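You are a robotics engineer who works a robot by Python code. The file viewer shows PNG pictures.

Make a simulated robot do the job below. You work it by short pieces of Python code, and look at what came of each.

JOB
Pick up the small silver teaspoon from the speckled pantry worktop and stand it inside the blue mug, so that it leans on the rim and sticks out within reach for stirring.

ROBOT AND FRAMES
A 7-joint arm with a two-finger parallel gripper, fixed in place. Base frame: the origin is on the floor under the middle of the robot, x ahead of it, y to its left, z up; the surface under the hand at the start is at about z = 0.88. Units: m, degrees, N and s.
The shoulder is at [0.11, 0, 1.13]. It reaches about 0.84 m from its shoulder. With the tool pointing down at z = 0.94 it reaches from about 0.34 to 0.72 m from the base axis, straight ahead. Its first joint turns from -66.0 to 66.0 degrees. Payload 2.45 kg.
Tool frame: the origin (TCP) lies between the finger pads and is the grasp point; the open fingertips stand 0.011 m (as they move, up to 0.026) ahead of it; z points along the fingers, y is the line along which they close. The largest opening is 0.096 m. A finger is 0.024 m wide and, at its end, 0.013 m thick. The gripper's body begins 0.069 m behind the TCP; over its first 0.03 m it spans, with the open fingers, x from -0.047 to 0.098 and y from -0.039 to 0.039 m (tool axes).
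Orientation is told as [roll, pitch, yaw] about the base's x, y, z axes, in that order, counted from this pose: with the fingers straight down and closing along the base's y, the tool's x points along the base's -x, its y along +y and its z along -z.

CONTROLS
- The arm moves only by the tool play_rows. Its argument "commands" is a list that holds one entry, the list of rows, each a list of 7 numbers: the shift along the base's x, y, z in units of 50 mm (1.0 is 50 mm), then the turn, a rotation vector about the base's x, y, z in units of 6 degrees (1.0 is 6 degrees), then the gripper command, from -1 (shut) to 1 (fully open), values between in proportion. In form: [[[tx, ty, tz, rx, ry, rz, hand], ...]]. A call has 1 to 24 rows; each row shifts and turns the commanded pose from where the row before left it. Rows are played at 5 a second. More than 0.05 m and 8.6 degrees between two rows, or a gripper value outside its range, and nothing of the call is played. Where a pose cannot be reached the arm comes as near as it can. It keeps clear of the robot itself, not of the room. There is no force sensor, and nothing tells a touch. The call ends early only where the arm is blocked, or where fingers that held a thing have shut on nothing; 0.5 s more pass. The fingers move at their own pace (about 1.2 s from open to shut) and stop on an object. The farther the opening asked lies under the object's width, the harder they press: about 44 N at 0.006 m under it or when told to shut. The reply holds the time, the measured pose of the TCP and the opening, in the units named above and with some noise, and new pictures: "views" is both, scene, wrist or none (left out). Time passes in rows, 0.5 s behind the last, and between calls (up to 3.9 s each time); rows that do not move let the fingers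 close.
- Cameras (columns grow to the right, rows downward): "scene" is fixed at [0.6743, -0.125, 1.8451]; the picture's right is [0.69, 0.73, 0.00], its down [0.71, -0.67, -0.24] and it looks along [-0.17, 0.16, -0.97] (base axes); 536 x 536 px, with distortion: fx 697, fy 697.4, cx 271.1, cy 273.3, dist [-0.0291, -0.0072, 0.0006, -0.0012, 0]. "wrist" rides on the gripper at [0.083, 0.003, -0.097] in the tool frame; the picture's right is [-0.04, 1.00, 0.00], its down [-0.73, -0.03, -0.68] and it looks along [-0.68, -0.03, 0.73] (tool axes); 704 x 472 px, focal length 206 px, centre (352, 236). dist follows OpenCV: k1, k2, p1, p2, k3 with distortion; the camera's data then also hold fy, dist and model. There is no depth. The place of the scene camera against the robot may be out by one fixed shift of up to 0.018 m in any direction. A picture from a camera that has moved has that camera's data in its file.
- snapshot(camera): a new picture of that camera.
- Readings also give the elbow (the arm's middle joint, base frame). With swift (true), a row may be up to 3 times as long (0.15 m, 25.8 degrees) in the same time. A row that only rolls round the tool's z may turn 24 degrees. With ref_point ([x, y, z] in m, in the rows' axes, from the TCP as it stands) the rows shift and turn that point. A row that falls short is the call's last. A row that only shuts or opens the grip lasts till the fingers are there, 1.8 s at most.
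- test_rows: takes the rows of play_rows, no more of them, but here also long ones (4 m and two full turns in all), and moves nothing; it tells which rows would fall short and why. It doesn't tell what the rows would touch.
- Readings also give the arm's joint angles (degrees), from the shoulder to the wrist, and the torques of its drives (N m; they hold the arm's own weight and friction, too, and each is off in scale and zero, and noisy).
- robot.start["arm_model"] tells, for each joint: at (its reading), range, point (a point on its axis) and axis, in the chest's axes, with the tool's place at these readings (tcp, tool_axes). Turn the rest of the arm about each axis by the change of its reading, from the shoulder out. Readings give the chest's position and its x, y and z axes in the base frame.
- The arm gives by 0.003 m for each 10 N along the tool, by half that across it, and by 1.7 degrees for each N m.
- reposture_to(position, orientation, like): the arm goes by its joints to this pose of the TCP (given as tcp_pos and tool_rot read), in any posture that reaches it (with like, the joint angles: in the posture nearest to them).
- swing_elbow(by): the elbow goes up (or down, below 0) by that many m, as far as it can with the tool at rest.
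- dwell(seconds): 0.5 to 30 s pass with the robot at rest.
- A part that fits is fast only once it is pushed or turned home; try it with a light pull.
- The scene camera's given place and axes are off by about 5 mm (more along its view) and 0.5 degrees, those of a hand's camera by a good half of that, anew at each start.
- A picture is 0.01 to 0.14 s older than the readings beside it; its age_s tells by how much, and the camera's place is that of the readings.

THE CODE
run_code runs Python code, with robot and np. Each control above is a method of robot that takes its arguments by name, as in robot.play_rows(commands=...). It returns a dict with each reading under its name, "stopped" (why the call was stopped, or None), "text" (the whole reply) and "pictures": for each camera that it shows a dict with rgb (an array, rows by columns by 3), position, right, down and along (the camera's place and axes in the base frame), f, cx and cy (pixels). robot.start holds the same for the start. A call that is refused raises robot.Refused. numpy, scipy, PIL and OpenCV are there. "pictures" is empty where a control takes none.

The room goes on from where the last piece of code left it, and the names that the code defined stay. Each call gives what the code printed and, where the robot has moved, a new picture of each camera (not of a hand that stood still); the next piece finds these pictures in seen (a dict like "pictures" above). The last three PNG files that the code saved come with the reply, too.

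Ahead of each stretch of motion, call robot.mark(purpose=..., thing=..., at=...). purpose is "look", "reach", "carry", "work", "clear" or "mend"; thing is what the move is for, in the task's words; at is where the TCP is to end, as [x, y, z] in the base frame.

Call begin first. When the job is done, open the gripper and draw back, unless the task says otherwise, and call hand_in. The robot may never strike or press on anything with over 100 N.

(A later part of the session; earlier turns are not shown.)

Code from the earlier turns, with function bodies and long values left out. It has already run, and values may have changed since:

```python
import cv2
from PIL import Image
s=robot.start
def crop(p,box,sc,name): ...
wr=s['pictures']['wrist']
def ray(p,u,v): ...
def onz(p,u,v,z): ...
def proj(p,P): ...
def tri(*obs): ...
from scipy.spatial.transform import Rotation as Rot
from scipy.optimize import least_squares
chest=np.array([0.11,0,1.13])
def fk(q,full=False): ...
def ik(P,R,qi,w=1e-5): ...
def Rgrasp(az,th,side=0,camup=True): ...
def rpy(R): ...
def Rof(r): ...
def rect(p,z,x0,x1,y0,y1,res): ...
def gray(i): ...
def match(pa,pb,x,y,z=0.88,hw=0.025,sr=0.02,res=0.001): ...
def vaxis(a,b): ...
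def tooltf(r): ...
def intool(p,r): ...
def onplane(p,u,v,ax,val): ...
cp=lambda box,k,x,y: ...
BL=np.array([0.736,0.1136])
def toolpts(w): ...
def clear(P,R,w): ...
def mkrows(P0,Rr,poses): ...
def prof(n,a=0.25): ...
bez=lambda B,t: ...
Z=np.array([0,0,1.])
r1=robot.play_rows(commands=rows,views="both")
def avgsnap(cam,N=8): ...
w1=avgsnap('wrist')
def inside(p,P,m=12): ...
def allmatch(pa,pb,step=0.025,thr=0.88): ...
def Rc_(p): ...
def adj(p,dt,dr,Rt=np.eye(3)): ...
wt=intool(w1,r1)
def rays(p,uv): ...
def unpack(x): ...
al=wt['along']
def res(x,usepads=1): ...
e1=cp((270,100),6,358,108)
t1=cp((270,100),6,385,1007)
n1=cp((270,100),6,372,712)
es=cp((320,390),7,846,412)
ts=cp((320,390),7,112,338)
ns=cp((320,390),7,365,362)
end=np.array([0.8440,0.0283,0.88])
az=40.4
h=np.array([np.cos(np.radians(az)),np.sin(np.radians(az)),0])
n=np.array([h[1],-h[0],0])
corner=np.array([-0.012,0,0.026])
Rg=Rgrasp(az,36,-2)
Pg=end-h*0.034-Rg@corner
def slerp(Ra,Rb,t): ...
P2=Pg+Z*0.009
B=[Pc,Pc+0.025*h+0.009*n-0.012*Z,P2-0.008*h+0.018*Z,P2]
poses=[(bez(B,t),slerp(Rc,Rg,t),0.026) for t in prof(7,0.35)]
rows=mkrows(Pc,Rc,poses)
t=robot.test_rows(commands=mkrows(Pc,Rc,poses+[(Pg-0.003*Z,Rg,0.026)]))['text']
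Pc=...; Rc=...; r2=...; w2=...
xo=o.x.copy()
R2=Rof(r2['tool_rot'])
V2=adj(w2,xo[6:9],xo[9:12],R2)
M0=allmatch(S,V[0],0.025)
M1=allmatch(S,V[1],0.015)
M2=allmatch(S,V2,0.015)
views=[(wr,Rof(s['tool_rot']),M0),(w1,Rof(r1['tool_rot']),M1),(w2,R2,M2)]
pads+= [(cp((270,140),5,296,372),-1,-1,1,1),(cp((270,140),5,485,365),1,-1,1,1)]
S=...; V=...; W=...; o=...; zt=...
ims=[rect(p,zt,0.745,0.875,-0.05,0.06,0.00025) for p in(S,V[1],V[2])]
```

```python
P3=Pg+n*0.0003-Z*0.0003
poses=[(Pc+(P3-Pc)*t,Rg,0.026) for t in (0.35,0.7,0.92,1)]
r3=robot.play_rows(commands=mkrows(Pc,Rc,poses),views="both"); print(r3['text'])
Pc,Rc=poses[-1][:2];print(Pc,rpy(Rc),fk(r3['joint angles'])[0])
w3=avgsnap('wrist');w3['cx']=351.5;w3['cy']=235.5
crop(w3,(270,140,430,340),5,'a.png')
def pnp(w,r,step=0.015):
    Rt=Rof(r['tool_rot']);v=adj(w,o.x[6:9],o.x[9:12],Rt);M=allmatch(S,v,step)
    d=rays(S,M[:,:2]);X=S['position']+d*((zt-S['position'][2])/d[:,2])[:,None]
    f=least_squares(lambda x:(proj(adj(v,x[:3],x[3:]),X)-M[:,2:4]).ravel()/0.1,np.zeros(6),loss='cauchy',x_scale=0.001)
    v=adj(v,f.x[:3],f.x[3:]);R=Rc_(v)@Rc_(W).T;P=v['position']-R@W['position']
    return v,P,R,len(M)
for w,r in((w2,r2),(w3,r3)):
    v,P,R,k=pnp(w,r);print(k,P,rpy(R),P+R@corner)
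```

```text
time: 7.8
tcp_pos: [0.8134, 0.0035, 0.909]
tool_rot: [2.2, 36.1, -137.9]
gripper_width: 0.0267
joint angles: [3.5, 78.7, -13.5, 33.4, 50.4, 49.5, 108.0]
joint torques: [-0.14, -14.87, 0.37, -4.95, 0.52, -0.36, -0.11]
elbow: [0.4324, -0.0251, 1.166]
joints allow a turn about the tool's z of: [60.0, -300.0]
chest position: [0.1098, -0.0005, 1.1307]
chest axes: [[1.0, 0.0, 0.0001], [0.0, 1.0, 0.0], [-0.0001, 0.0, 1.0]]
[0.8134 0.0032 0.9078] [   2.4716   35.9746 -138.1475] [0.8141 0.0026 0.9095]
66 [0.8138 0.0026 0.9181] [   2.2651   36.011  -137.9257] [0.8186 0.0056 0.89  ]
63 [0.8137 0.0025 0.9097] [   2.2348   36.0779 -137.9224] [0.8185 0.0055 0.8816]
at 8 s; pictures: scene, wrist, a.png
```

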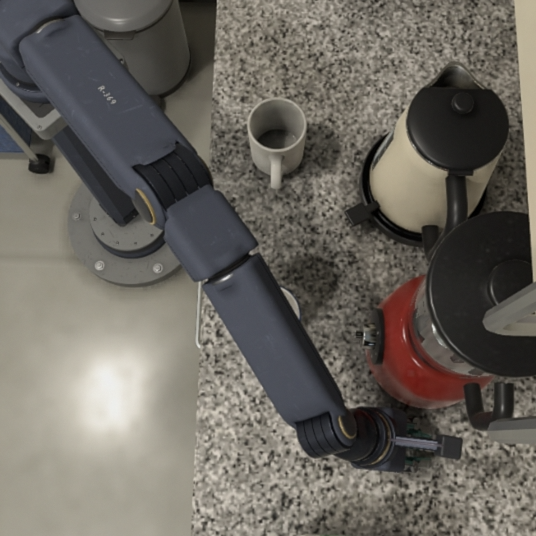

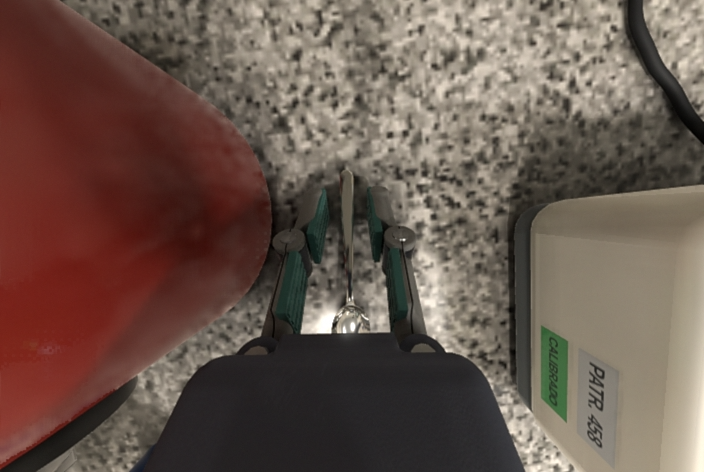

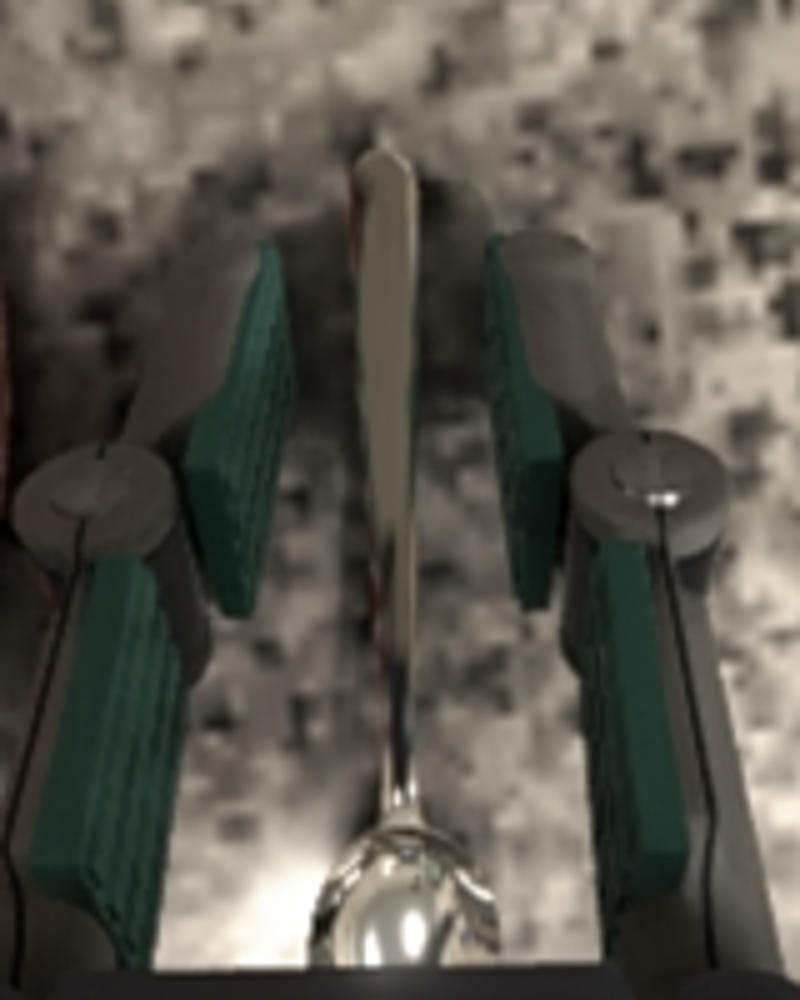

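```python
r4=robot.play_rows(commands=[[[0,0,0,0,0,0,-1]]],views="both"); print(r4['text'])
w4=avgsnap('wrist');w4['cx']=351.5;w4['cy']=235.5
crop(w4,(270,140,430,340),5,'a.png')
v,P,R,k=pnp(w4,r4);print(k,P,rpy(R),P+R@corner)
```

```text
time: 9.0
tcp_pos: [0.8132, 0.0038, 0.9085]
tool_rot: [2.7, 36.0, -138.1]
gripper_width: 0.0084
joint angles: [3.1, 78.3, -13.6, 34.5, 50.4, 48.6, 108.0]
joint torques: [0.37, -15.58, -0.4, -4.98, 0.39, -0.36, -0.05]
elbow: [0.4321, -0.026, 1.1705]
joints allow a turn about the tool's z of: [60.0, -300.0]
chest position: [0.1099, -0.0005, 1.1307]
chest axes: [[1.0, 0.0, 0.0], [0.0, 1.0, 0.0], [0.0, 0.0, 1.0]]
65 [0.8135 0.0027 0.909 ] [   2.7843   35.873  -137.9467] [0.8184 0.0055 0.8809]
at 9 s; pictures: scene, wrist, a.png
```

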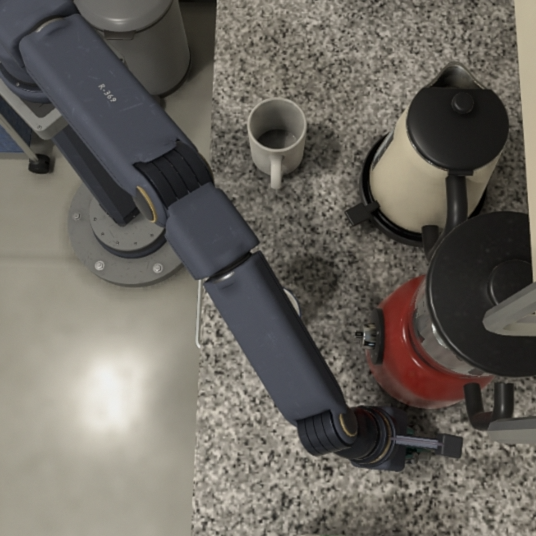

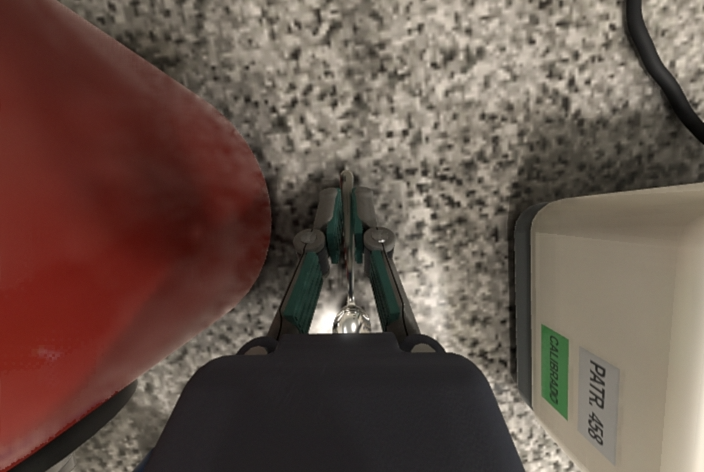

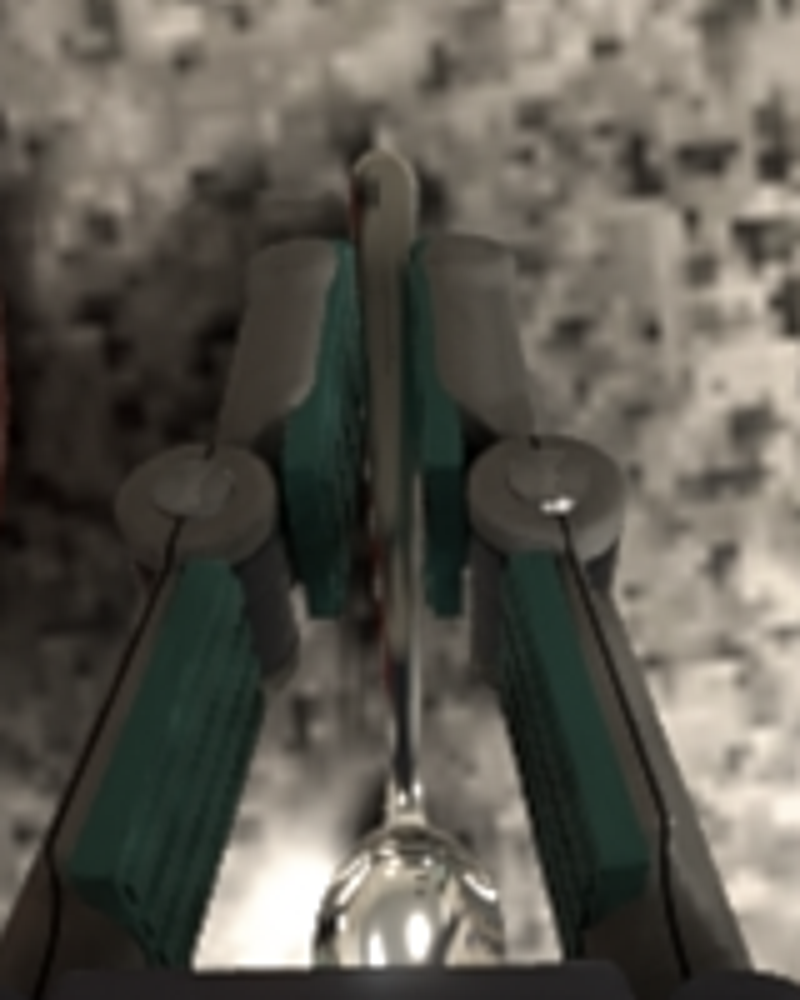

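```python
from scipy.ndimage import map_coordinates
def circ(c,r,N=72):
    a=np.linspace(0,2*np.pi,N,endpoint=False);return np.c_[c[0]+r*np.cos(a),c[1]+r*np.sin(a),np.full(N,c[2])]
c0,_=tri((S,269.3,314.6),(V[0],334,207));print(c0,_)
def ridge(p,c,r,sr,mask=None):
    uv=proj(p,circ(c,r));cc=proj(p,c)[0];g=p['rgb'][:,:,0].astype(float)+p['rgb'][:,:,2];out=[]
    for q in uv:
        if mask and not mask(q): continue
        d=(q-cc)/np.linalg.norm(q-cc);ts=np.arange(-sr,sr,0.1);pp=q+ts[:,None]*d
        f=lambda pp:map_coordinates(g,[pp[:,1],pp[:,0]],order=3)
        v=2*f(pp)-f(pp+1.5*d)-f(pp-1.5*d);out.append(pp[v.argmax()])
    return np.array(out)
obs=[(S,ridge(S,c0,0.038,3)),(V[0],ridge(V[0],c0,0.038,2.5)),(V[1],ridge(V[1],c0,0.038,5,lambda q:q[1]<462 and q[0]<150))]
def f(x):
    r=[]
    for p,uv in obs:
        d=rays(p,uv);X=p['position']+d*((x[2]-p['position'][2])/d[:,2])[:,None];r.append((np.linalg.norm(X[:,:2]-x[:2],axis=1)-x[3])/0.0005)
    return np.concatenate(r)
m=least_squares(f,np.r_[c0,0.038],loss='cauchy',x_scale=.001);print(m.x,np.median(np.abs(m.fun)))
RIM=m.x[:3];RR=m.x[3];MUG=RIM[:2]
for z in(0.882,0.887,0.892,0.9):
    X=np.array([onz(S,*cp((210,270),9,x,y),z) for x,y in[(318,500),(340,415),(420,322),(540,287),(650,316),(755,480)]]);print(z,np.linalg.norm(X[:,:2]-MUG,axis=1))
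def overlay(p,curves,box,k,name=None):
    im=np.array(Image.fromarray(p['rgb']).crop(box).resize(((box[2]-box[0])*k,(box[3]-box[1])*k),Image.BICUBIC))
    for X in curves:
        for u,v in proj(p,X): cv2.circle(im,(int(round((u-box[0]+.5)*k-.5)),int(round((v-box[1]+.5)*k-.5))),2,(255,255,0),-1)
    if name: Image.fromarray(im).save(name)
    return im
cs=[circ(RIM,RR,36),circ([*MUG,0.886],0.034,36)]
overlay(S,cs,(210,270,320,370),7,'a.png');overlay(V[0],[cs[0],circ([*MUG,0.88],0.037,36)],(290,145,380,235),8,'b.png');overlay(V[1],[cs[0],circ([*MUG,0.88],0.037,36)],(30,310,260,472),4,'c.png')
```

```text
[ 0.5688 -0.022   0.9704] [0.00042414653322352027, 0.00042414653322346134]
[ 0.5689 -0.0227  0.9746  0.0372] 0.36038045854962925
0.882 [0.0338 0.0339 0.0347 0.035  0.035  0.0336]
0.887 [0.0335 0.0334 0.0338 0.034  0.0341 0.0334]
0.892 [0.0333 0.0328 0.0329 0.033  0.0333 0.0332]
0.9 [0.0329 0.032  0.0315 0.0315 0.0319 0.0329]
at 9 s; pictures: a.png, b.png, c.png
```

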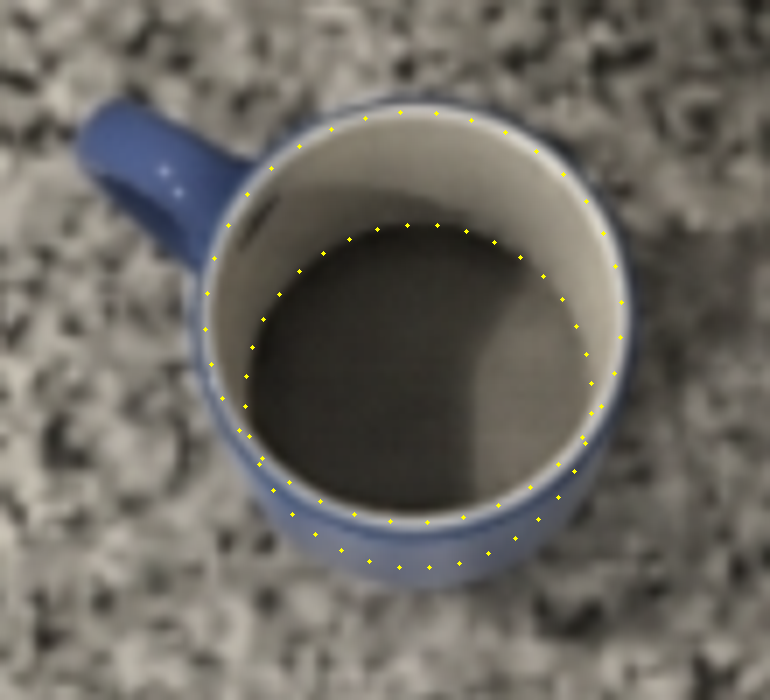

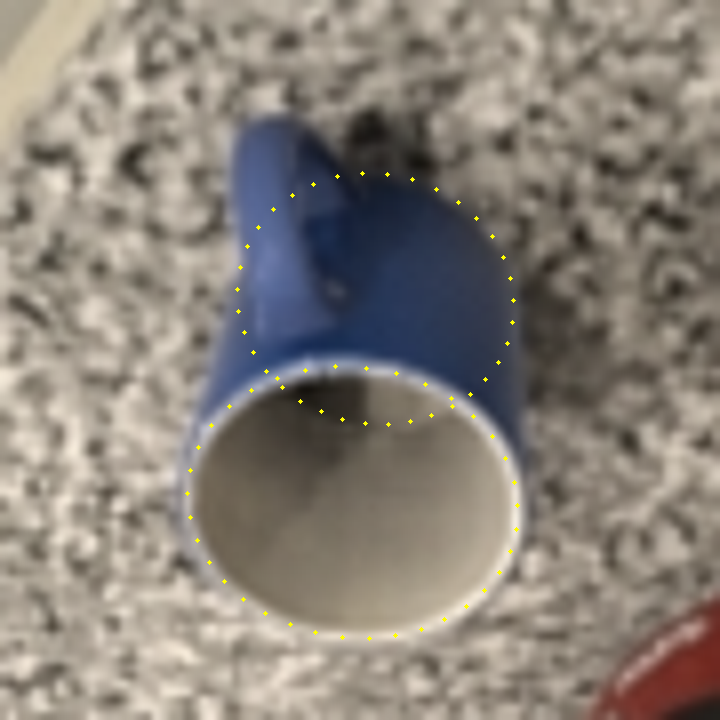

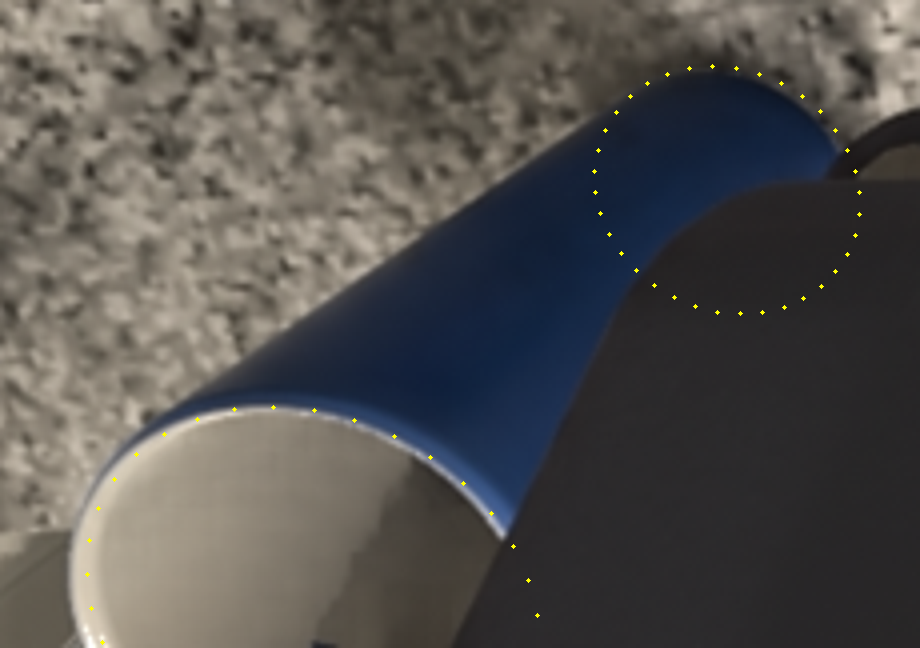

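```python
BL=BL+[0.003,0.003]
P4,R4=P.copy(),R.copy()
sp=[(0,0,.0015),(.017,0,.003),(.034,0,.004),(.055,0,.007),(.075,0,.009),(.095,0,.006),(.105,.011,.007),(.105,-.011,.007),(.116,.0135,.008),(.116,-.0135,.008),(.13,.010,.0085),(.13,-.010,.0085),(.138,.004,.009),(.138,-.004,.009),(.116,0,0),(.14,0,.009)]
SPw=np.array([end-h*a+n*b+Z*c for a,b,c in sp]);SP=(SPw-P4)@R4;TIP=SP[-1];print(TIP,SP[0])
azm=72;Rm=Rgrasp(azm,90,0);hm=Rm[:,2]
Pabove=np.r_[MUG,0.974+0.032]-0.018*hm-Rm@TIP
Pfin=np.r_[MUG,0]-0.030*hm-Rm@TIP;Pfin[2]=0.974+0.012+0.006
print(Pabove,Pfin,Pfin+Rm@TIP)
B=[Pc,Pc+0.075*Z-0.03*h+0.012*n,Pabove+np.array([0.15,-0.10,0.015]),Pabove]
# arc-length even
tt=np.linspace(0,1,400);cv_=np.array([bez(B,t) for t in tt]);L=np.r_[0,np.cumsum(np.linalg.norm(np.diff(cv_,axis=0),axis=1))];print(L[-1])
sm=lambda t:(lambda u:u*u*(3-2*u))(np.clip(t,0,1))
poses=[(bez(B,np.interp(t*L[-1],L,tt)),slerp(Rc,Rm,0.5*sm((t-0.06)/0.94)+0.5*max(0,(t-0.06)/0.94)),0) for t in prof(20,0.3)]
q=np.array(r4['joint angles'])
camp=np.array([[x,y,z] for x,z in[(0.098,-0.085),(0.11,-0.105),(0.09,-0.125)] for y in(-.016,.019)])
for P,R,w in poses+[(Pfin,Rm,0)]:
    q,e=ik(P,R,q);X=camp@R.T+P
    dh=np.hypot(np.linalg.norm(X[:,:2]-[0.820,0.040],axis=1),np.maximum(0,np.abs(X[:,2]-1.15)-0.06))-0.01
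    print(P,clear(P,R,0.008),round(dh.min(),3),P+R@TIP,np.round(q),round(e,4))
rows=mkrows(Pc,Rc,poses);print(np.abs(np.array(rows[0])).max(0))
print(robot.test_rows(commands=mkrows(Pc,Rc,poses+[(Pfin,Rm,0),(Pfin-0.06*hm+0.04*Z,Rm,0.04),(Pfin-0.12*hm+0.1*Z,Rm,0.09)]))['text'])
```

```text
[-0.0929 -0.0005 -0.0426] [ 0.0161 -0.0008  0.0456]
[0.577  0.0005 1.0989] [ 0.5733 -0.0109  0.992 ] [ 0.5596 -0.0512  0.8991]
0.3538440753332422
[0.813  0.0024 0.9097] [0.018 0.023 0.09  0.003] 0.022 [ 0.7369 -0.0626  0.8895] [  3.  78. -14.  35.  50.  49. 108.] 0.0
[0.8117 0.0002 0.9155] [0.02  0.023 0.09  0.008] 0.016 [ 0.7356 -0.0649  0.8953] [  3.  77. -13.  36.  50.  49. 107.] 0.0
[ 0.8092 -0.0037  0.9249] [0.025 0.024 0.091 0.018] 0.009 [ 0.7331 -0.0688  0.9048] [  4.  75. -13.  38.  51.  49. 107.] 0.0
[ 0.8051 -0.0092  0.938 ] [0.033 0.019 0.092 0.031] 0.01 [ 0.7299 -0.0747  0.9159] [  5.  73. -12.  41.  51.  50. 104.] 0.0
[ 0.7989 -0.0162  0.9544] [0.038 0.019 0.095 0.048] 0.023 [ 0.7255 -0.0825  0.9288] [  7.  70. -10.  45.  53.  50. 100.] 0.0
[ 0.7899 -0.0245  0.9741] [0.043 0.028 0.096 0.068] 0.042 [ 0.7193 -0.0917  0.9432] [ 9. 66. -7. 49. 55. 51. 95.] 0.0
[ 0.7782 -0.0328  0.9949] [0.05  0.051 0.096 0.089] 0.065 [ 0.7116 -0.1006  0.9574] [13. 63. -4. 53. 57. 54. 88.] 0.0
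[ 0.7646 -0.04    1.0149] [0.061 0.075 0.096 0.11 ] 0.09 [ 0.7027 -0.1078  0.9701] [17. 61. -1. 56. 60. 56. 82.] 0.0
[ 0.7488 -0.0456  1.0339] [0.073 0.092 0.097 0.13 ] 0.117 [ 0.6923 -0.1127  0.9814] [21. 59.  2. 60. 62. 60. 77.] 0.0
[ 0.7309 -0.0491  1.0513] [0.079 0.093 0.098 0.148] 0.14 [ 0.6804 -0.1146  0.9913] [24. 57.  5. 64. 65. 64. 71.] 0.0
[ 0.7109 -0.0501  1.0667] [0.081 0.1   0.099 0.165] 0.163 [ 0.6666 -0.113   0.9995] [28. 55.  8. 68. 67. 68. 66.] 0.0
[ 0.6892 -0.0481  1.0795] [0.084 0.113 0.098 0.176] 0.185 [ 0.6513 -0.1077  1.0056] [31. 54. 10. 72. 69. 72. 61.] 0.0
[ 0.6665 -0.043   1.0892] [0.09  0.13  0.095 0.179] 0.205 [ 0.6347 -0.0987  1.0096] [34. 53. 12. 77. 71. 76. 56.] 0.0
[ 0.6434 -0.0352  1.0956] [0.091 0.148 0.092 0.18 ] 0.224 [ 0.6173 -0.0866  1.0113] [36. 52. 14. 82. 72. 79. 51.] 0.0
[ 0.6224 -0.0259  1.0989] [0.094 0.166 0.088 0.179] 0.24 [ 0.601  -0.0734  1.0111] [38. 51. 16. 87. 73. 81. 47.] 0.0
[ 0.6057 -0.0171  1.1   ] [0.098 0.181 0.085 0.177] 0.252 [ 0.5876 -0.0617  1.0099] [39. 50. 17. 90. 73. 83. 43.] 0.0
[ 0.5929 -0.0097  1.1   ] [0.102 0.192 0.082 0.175] 0.26 [ 0.577  -0.0522  1.0084] [40. 50. 18. 94. 73. 84. 40.] 0.0
[ 0.584  -0.0041  1.0995] [0.105 0.201 0.08  0.172] 0.266 [ 0.5694 -0.0453  1.0071] [40. 49. 18. 96. 74. 84. 38.] 0.0
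[ 0.5787 -0.0007  1.0991] [0.108 0.206 0.078 0.17 ] 0.27 [ 0.5649 -0.0412  1.0063] [40. 49. 18. 97. 74. 85. 37.] 0.0
[0.577  0.0005 1.0989] [0.108 0.207 0.078 0.169] 0.271 [ 0.5633 -0.0398  1.006 ] [40. 49. 18. 98. 74. 85. 37.] 0.0
[ 0.5733 -0.0109  0.992 ] [0.106 0.228 0.003 0.063] 0.28 [ 0.5596 -0.0512  0.8991] [40. 65. 16. 92. 70. 84. 27.] 0.0
[0.4619 0.1858 0.4163 0.735  0.4564 0.4766 1.    ]
every row is in reach
at 9 s; pictures: scene, wrist
```

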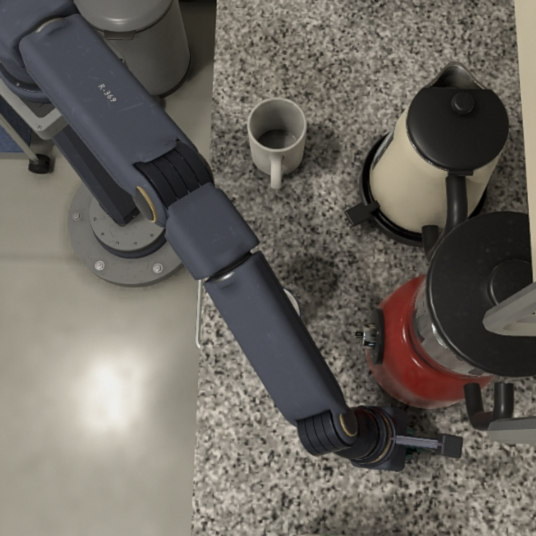

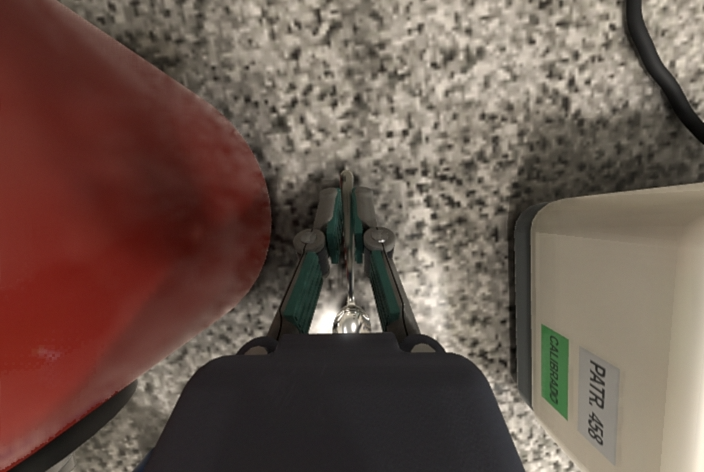

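```python
B=[Pc,Pc+0.065*Z-0.04*h+0.03*n,Pabove+np.array([0.14,-0.085,0.015]),Pabove]
cv_=np.array([bez(B,t) for t in tt]);L=np.r_[0,np.cumsum(np.linalg.norm(np.diff(cv_,axis=0),axis=1))]
poses=[(bez(B,np.interp(t*L[-1],L,tt)),slerp(Rc,Rm,0.5*sm((t-0.06)/0.94)+0.5*max(0,(t-0.06)/0.94)),0) for t in prof(20,0.3)]
mins=[]
for P,R,w in poses:
    X=camp@R.T+P
    mins.append([*clear(P,R,0.008),(np.hypot(np.linalg.norm(X[:,:2]-[0.820,0.040],axis=1),np.maximum(0,np.abs(X[:,2]-1.15)-0.06))-0.01).min(),(SP@R.T+P)[:,2].min()-0.88])
mins=np.array(mins).min(0);print(mins)
rows=mkrows(Pc,Rc,poses)
assert mins[4]>0.012 and mins.min()>0 and 'every row' in robot.test_rows(commands=rows)['text']
robot.mark(purpose="carry",thing="small silver teaspoon",at=[float(v) for v in Pfin])
r5=robot.play_rows(commands=rows,views="both"); print(r5['text'])
Pc,Rc=poses[-1][:2];print(Pc,rpy(Rc),fk(r5['joint angles']))
w5=avgsnap('wrist');s5=avgsnap('scene');w5['cx']=351.5;w5['cy']=235.5
Image.fromarray(np.hstack([overlay(w,[],(290,150,410,350),5) for w in(w4,w5)])).save('a.png')
crop(s5,(150,240,370,440),5,'b.png')
```

```text
[0.019  0.021  0.078  0.002  0.0127 0.0003]
time: 13.6
tcp_pos: [0.5778, 0.0024, 1.0983]
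tool_rot: [73.1, 89.9, -35.0]
gripper_width: 0.0084
joint angles: [40.2, 49.2, 18.2, 97.4, 73.9, 84.7, 36.6]
joint torques: [0.05, -11.12, 3.29, -3.54, 0.99, 1.19, -0.07]
elbow: [0.3148, -0.1619, 1.3208]
joints allow a turn about the tool's z of: [130.0, -220.0]
chest position: [0.1099, -0.0005, 1.1307]
chest axes: [[1.0, 0.0, 0.0], [0.0, 1.0, 0.0], [0.0, 0.0, 1.0]]
solution.py:74: UserWarning: Gimbal lock detected. Setting third angle to zero since it is not possible to uniquely determine all angles.
[0.577  0.0005 1.0989] [108.  90.   0.] (array([0.5779, 0.0008, 1.0986]), array([[-0.0032,  0.9507,  0.3102],
       [ 0.0018, -0.3102,  0.9507],
       [ 1.    ,  0.0036, -0.0007]]))
at 14 s; pictures: scene, wrist, a.png, b.png
```

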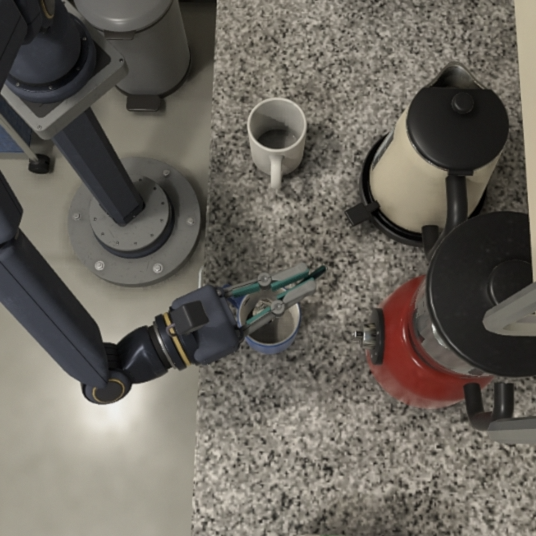

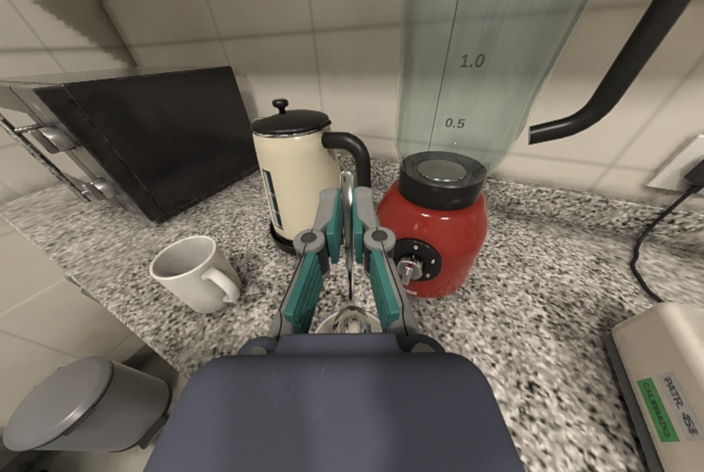

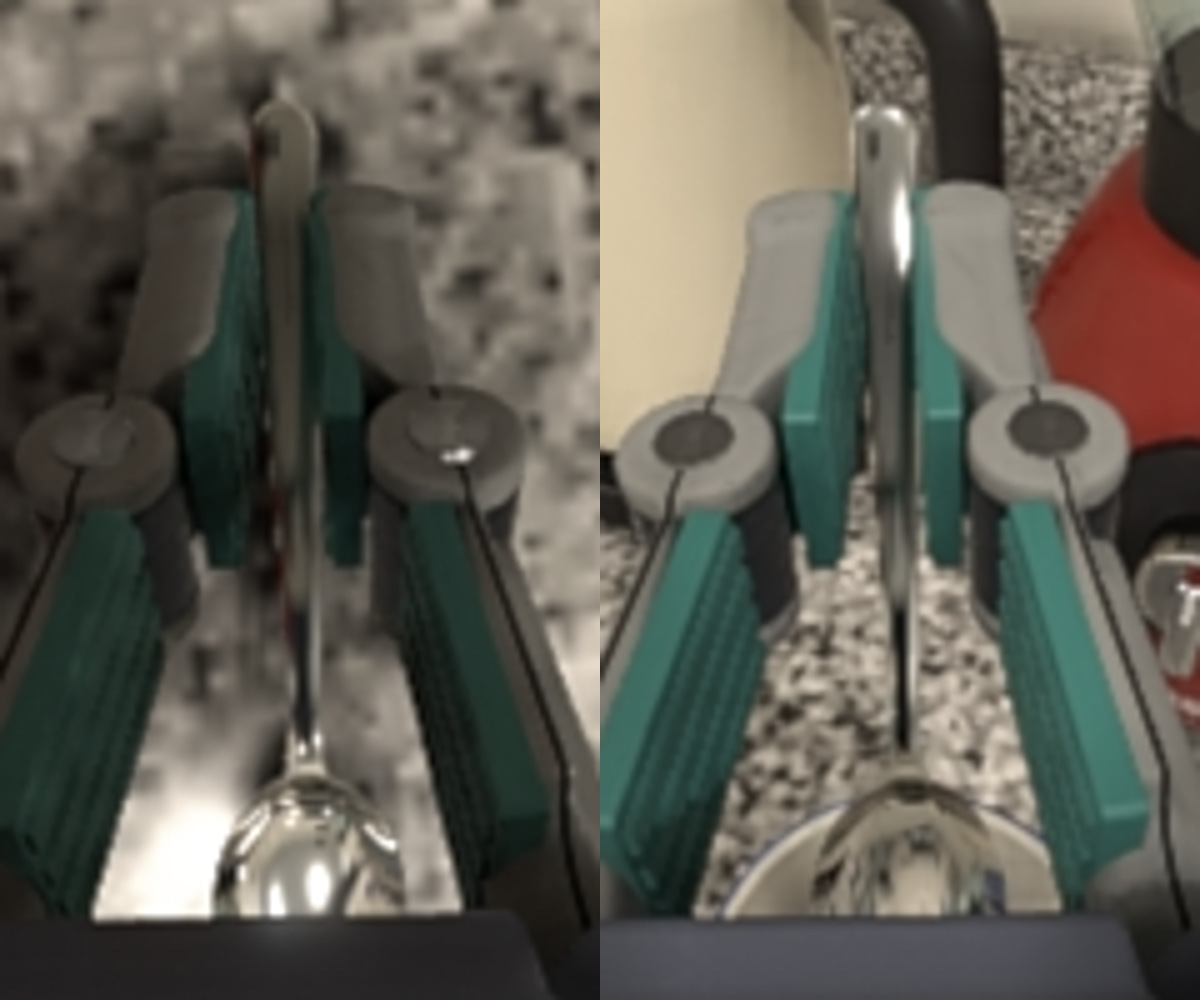

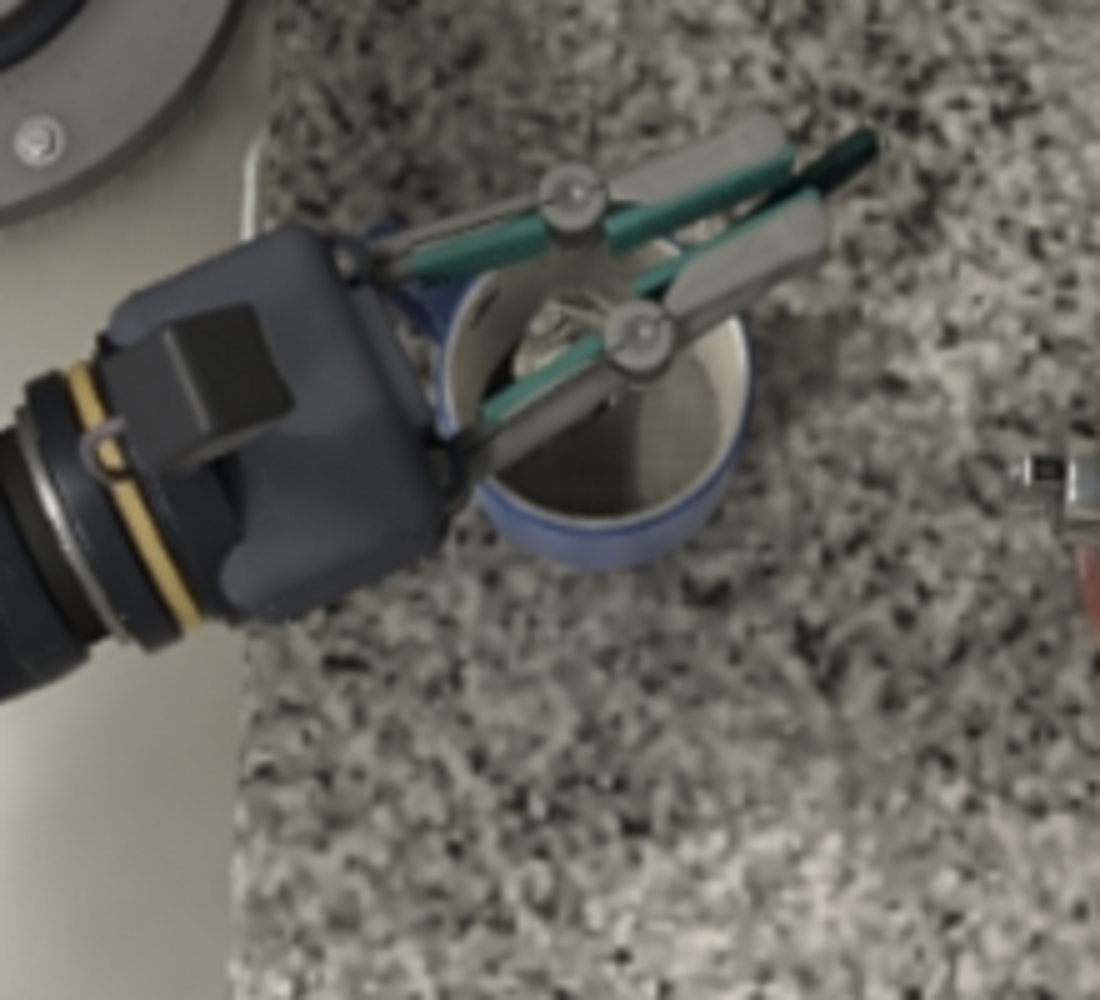

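```python
import warnings;warnings.filterwarnings('ignore')
v5,P5,R5,k=pnp(w5,r5,0.02);print(k,P5,np.degrees(Rot.from_matrix(R5@Rc.T).as_rotvec()),Pc)
X=SP@R5.T+P5
F=np.array([[.012,y,.0255] for y in(-.0042,.0042)])@R5.T+P5
S5=dict(S);S5['rgb']=s5['rgb']
overlay(S5,[circ(RIM,RR,36),X,F],(225,255,335,360),10,'a.png')
overlay(v5,[circ(RIM,RR,72),X,F],(290,160,410,345),6,'b.png')
for a,b in(((572,193),(92,440)),((638,333),(448,430))):
    K,e=tri((S5,*cp((150,240),5,*a)),(v5,*cp((290,150),5,*b)));print('knuckle top',(K-P5)@R5,e)
K,e=tri((S5,*cp((150,240),5,872,140)),(v5,*cp((290,150),5,283,106)));print('end',(K-P5)@R5,e,SP[0])
uv=np.array([cp((290,150),5,x-600,y) for x,y in[(728,912),(750,875),(790,843),(825,820),(985,813),(1015,826),(1040,843)]])
d=rays(v5,uv)
for z in(.971,.974,.977):
    Y=v5['position']+d*((z-v5['position'][2])/d[:,2])[:,None];print(z,np.linalg.norm(Y[:,:2]-MUG,axis=1))
```

```text
139 [ 0.5782 -0.0002  1.0986] [-0.2808 -0.3148 -0.0898] [0.577  0.0005 1.0989]
knuckle top [ 0.0128 -0.0167 -0.0211] [5.85210503507384e-05, 5.852105035047344e-05]
knuckle top [ 0.0129  0.0166 -0.0215] [0.00013760527503590495, 0.0001376052750360107]
end [0.0156 0.0008 0.0412] [0.0004305637755603354, 0.00043056377556019616] [ 0.0161 -0.0008  0.0456]
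0.971 [0.0393 0.04   0.039  0.0393 0.0394 0.0398 0.0398]
0.974 [0.0382 0.0388 0.0376 0.0378 0.038  0.0385 0.0386]
0.977 [0.0372 0.0375 0.0363 0.0363 0.0366 0.0372 0.0374]
at 14 s; pictures: a.png, b.png
```

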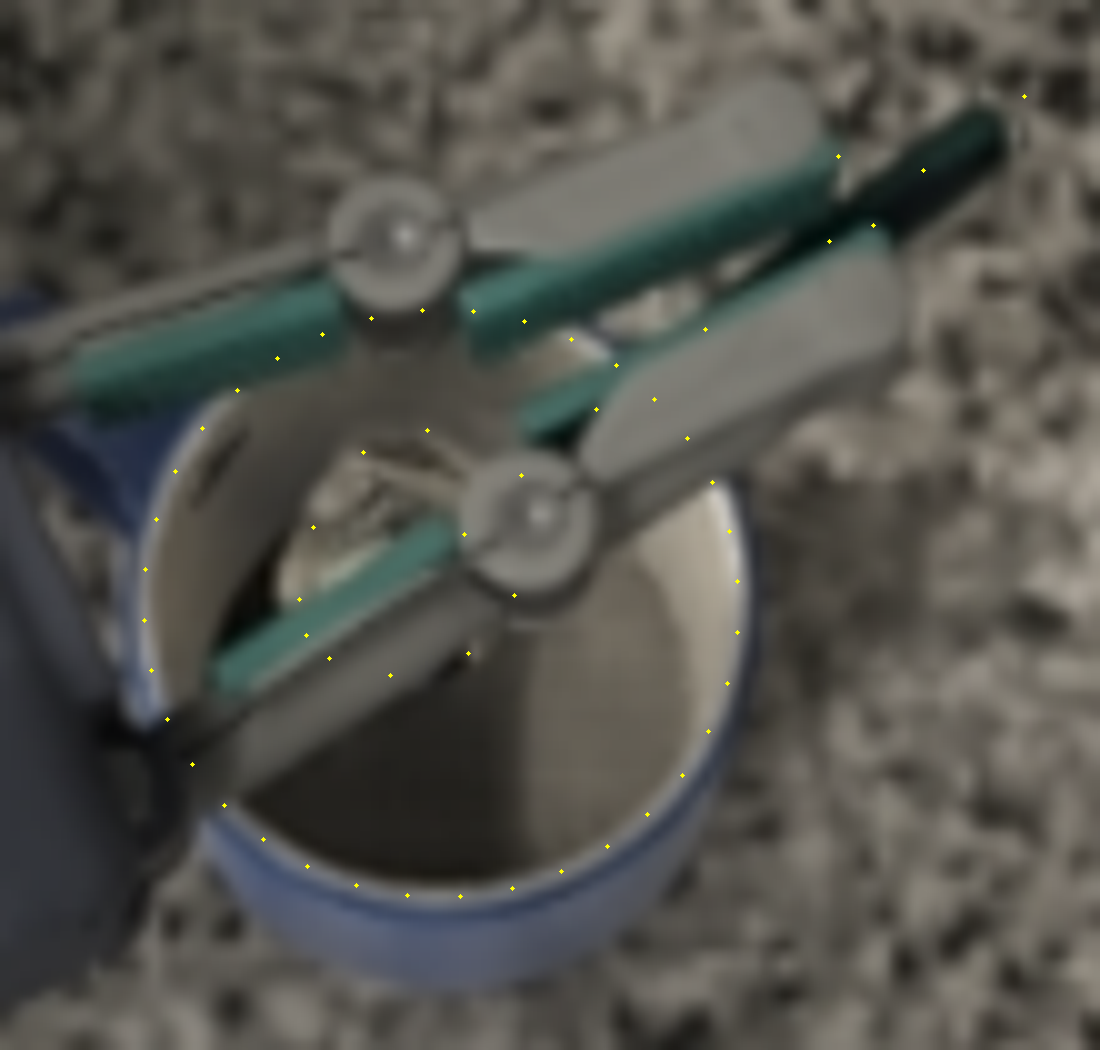

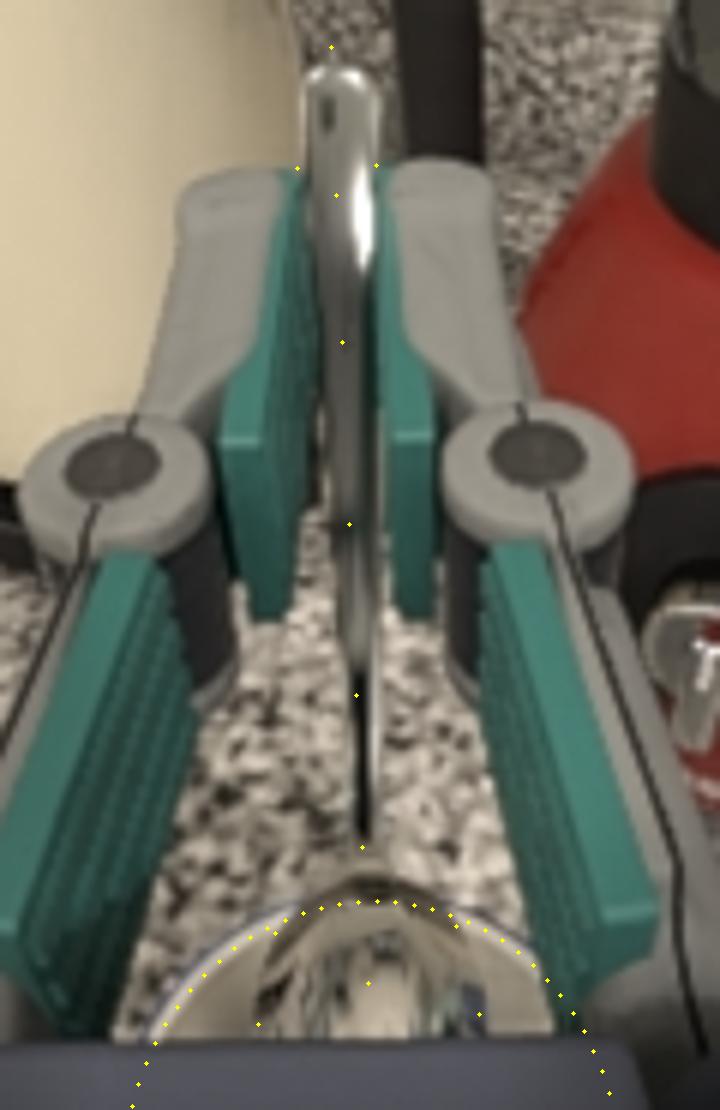

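```python
Pfin=np.r_[MUG,0]-0.028*hm-Rm@TIP-0.0016*Rm[:,1];Pfin[2]=0.9917
print(Pfin,[(round(float((x[:2]-MUG)@hm[:2]),4),round(float(x[2]),4)) for x in (SP@Rm.T+Pfin)[[0,1,2,3,4,-1]]])
B=[Pc,Pc-0.04*Z-0.004*hm,Pfin+0.035*Z,Pfin]
poses=[(bez(B,t),Rm,0) for t in [0.04,0.14,0.29,0.46,0.62,0.76,0.87,0.945,0.985,1.0]]
rows=mkrows(Pc,Rc,poses)
assert 'every row' in robot.test_rows(commands=rows)['text']
robot.mark(purpose="carry",thing="small silver teaspoon",at=[float(v) for v in Pfin])
r6=robot.play_rows(commands=rows,views="both"); print(r6['text'])
Pc,Rc=poses[-1][:2];print(Pc,fk(r6['joint angles'])[0])
w6=avgsnap('wrist');s6=avgsnap('scene');w6['cx']=351.5;w6['cy']=235.5
v6=adj(w6,o.x[6:9],o.x[9:12],Rof(r6['tool_rot']));S6=dict(S);S6['rgb']=s6['rgb']
X=SP@Rc.T+Pc
overlay(S6,[circ(RIM,RR,36),X],(215,255,335,375),8,'a.png')
overlay(v6,[circ(RIM,RR,72),X],(250,150,450,360),5,'b.png')
```

```text
[ 0.5724 -0.0085  0.9917] [(0.0602, 1.0078), (0.049, 0.9949), (0.0382, 0.9817), (0.0235, 0.9665), (0.0101, 0.9515), (-0.028, 0.8988)]
time: 15.9
tcp_pos: [0.5728, -0.0082, 0.9907]
tool_rot: [-6.0, 89.8, -113.8]
gripper_width: 0.0084
joint angles: [39.6, 64.5, 15.6, 92.1, 70.6, 83.4, 27.2]
joint torques: [-0.43, -12.5, 3.25, -2.06, 0.75, 1.13, -0.08]
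elbow: [0.3477, -0.1863, 1.244]
joints allow a turn about the tool's z of: [140.0, -210.0]
chest position: [0.1099, -0.0005, 1.1307]
chest axes: [[1.0, 0.0, 0.0], [0.0, 1.0, 0.0], [0.0, 0.0, 1.0]]
[ 0.5724 -0.0085  0.9917] [ 0.5732 -0.0078  0.9912]
at 16 s; pictures: scene, wrist, a.png, b.png
```

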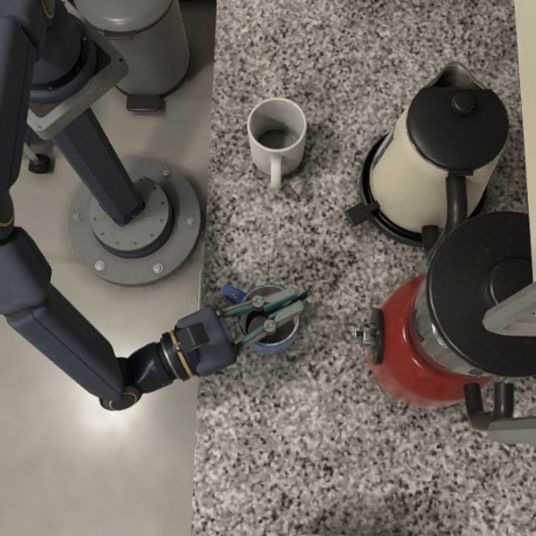

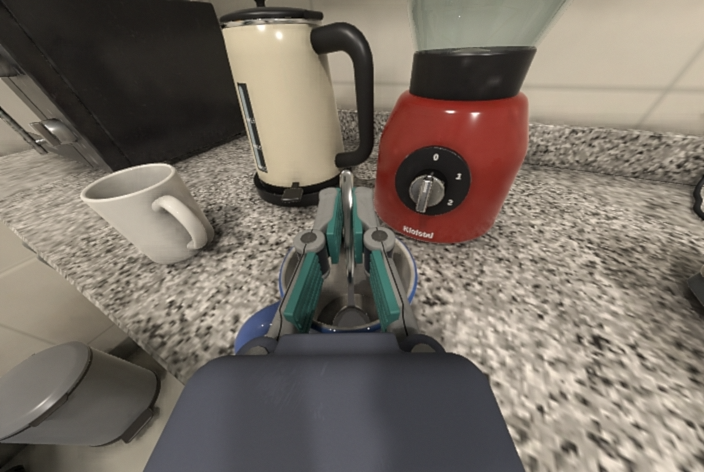

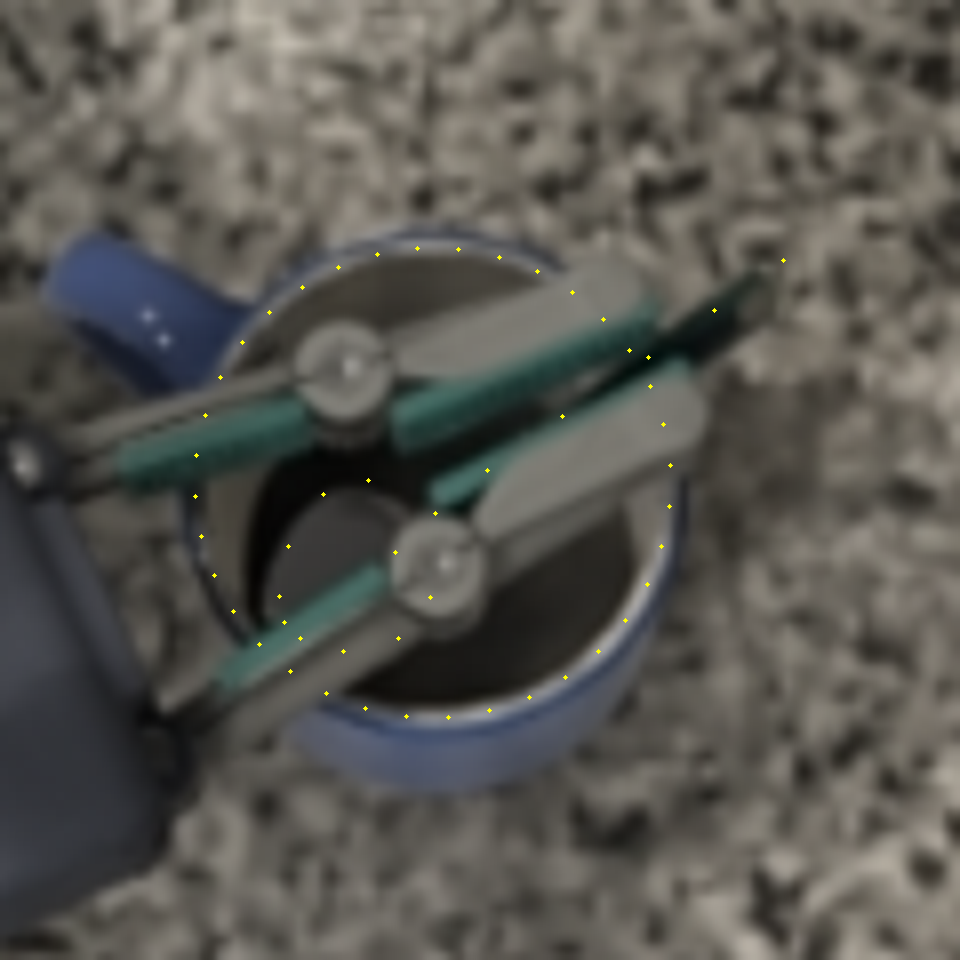

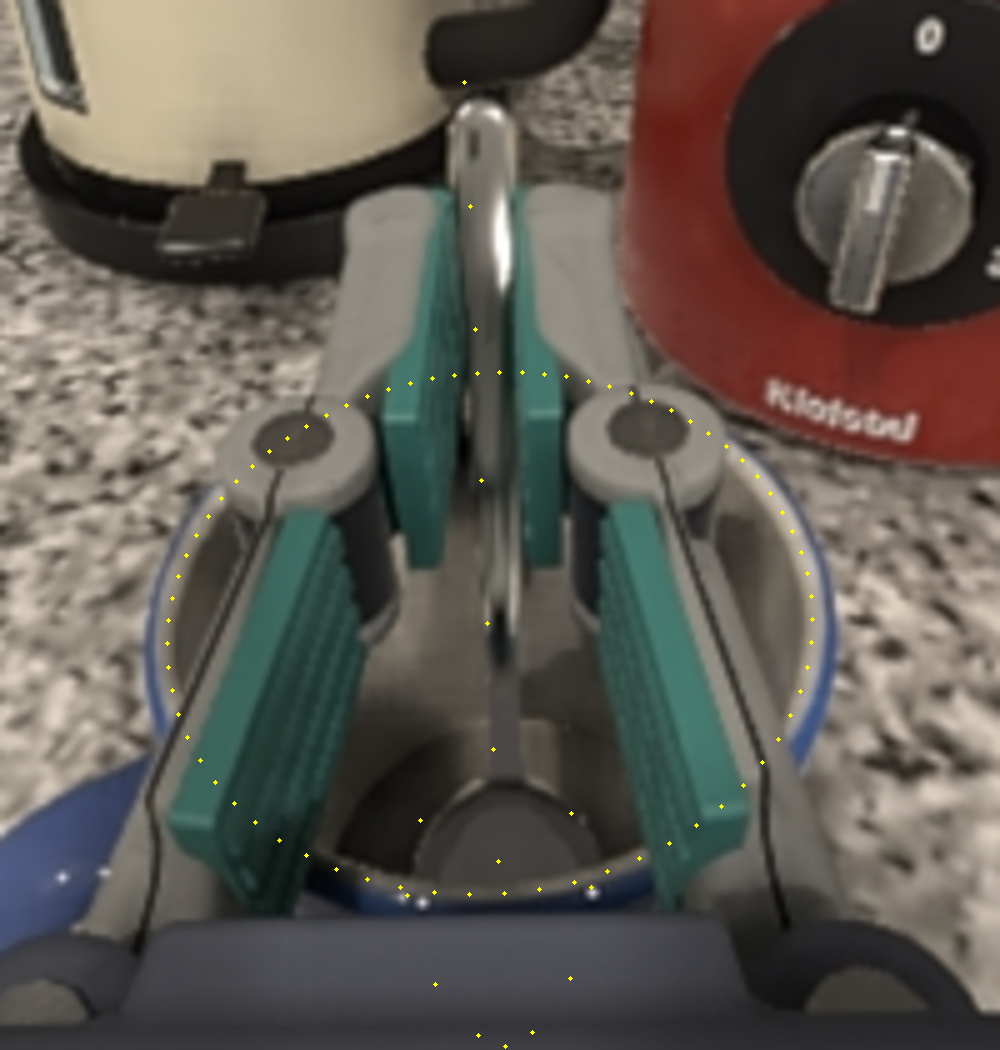

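```python
Pout=Pc-0.085*hm+0.085*Z
robot.mark(purpose="clear",thing="small silver teaspoon",at=[float(v) for v in Pout])
r7=robot.play_rows(commands=mkrows(Pc,Rc,[(Pc,Rc,0.014),(Pc,Rc,0.022),(Pc,Rc,0.036)]),views="both"); print(r7['text'])
w7=avgsnap('wrist');s7=avgsnap('scene');w7['cx']=351.5;w7['cy']=235.5
crop(s7,(215,255,335,375),8,'a.png');crop(w7,(250,150,450,360),5,'b.png')
```

```text
time: 17.7
tcp_pos: [0.5728, -0.008, 0.9908]
tool_rot: [-4.6, 89.7, -112.6]
gripper_width: 0.0361
joint angles: [39.6, 64.4, 15.6, 92.1, 70.6, 83.4, 27.2]
joint torques: [-0.36, -12.0, 2.92, -2.18, 0.68, 1.18, -0.04]
elbow: [0.3477, -0.1863, 1.244]
joints allow a turn about the tool's z of: [140.0, -210.0]
chest position: [0.1099, -0.0005, 1.1307]
chest axes: [[1.0, 0.0, 0.0], [0.0, 1.0, 0.0], [0.0, 0.0, 1.0]]
at 18 s; pictures: scene, wrist, a.png, b.png
```

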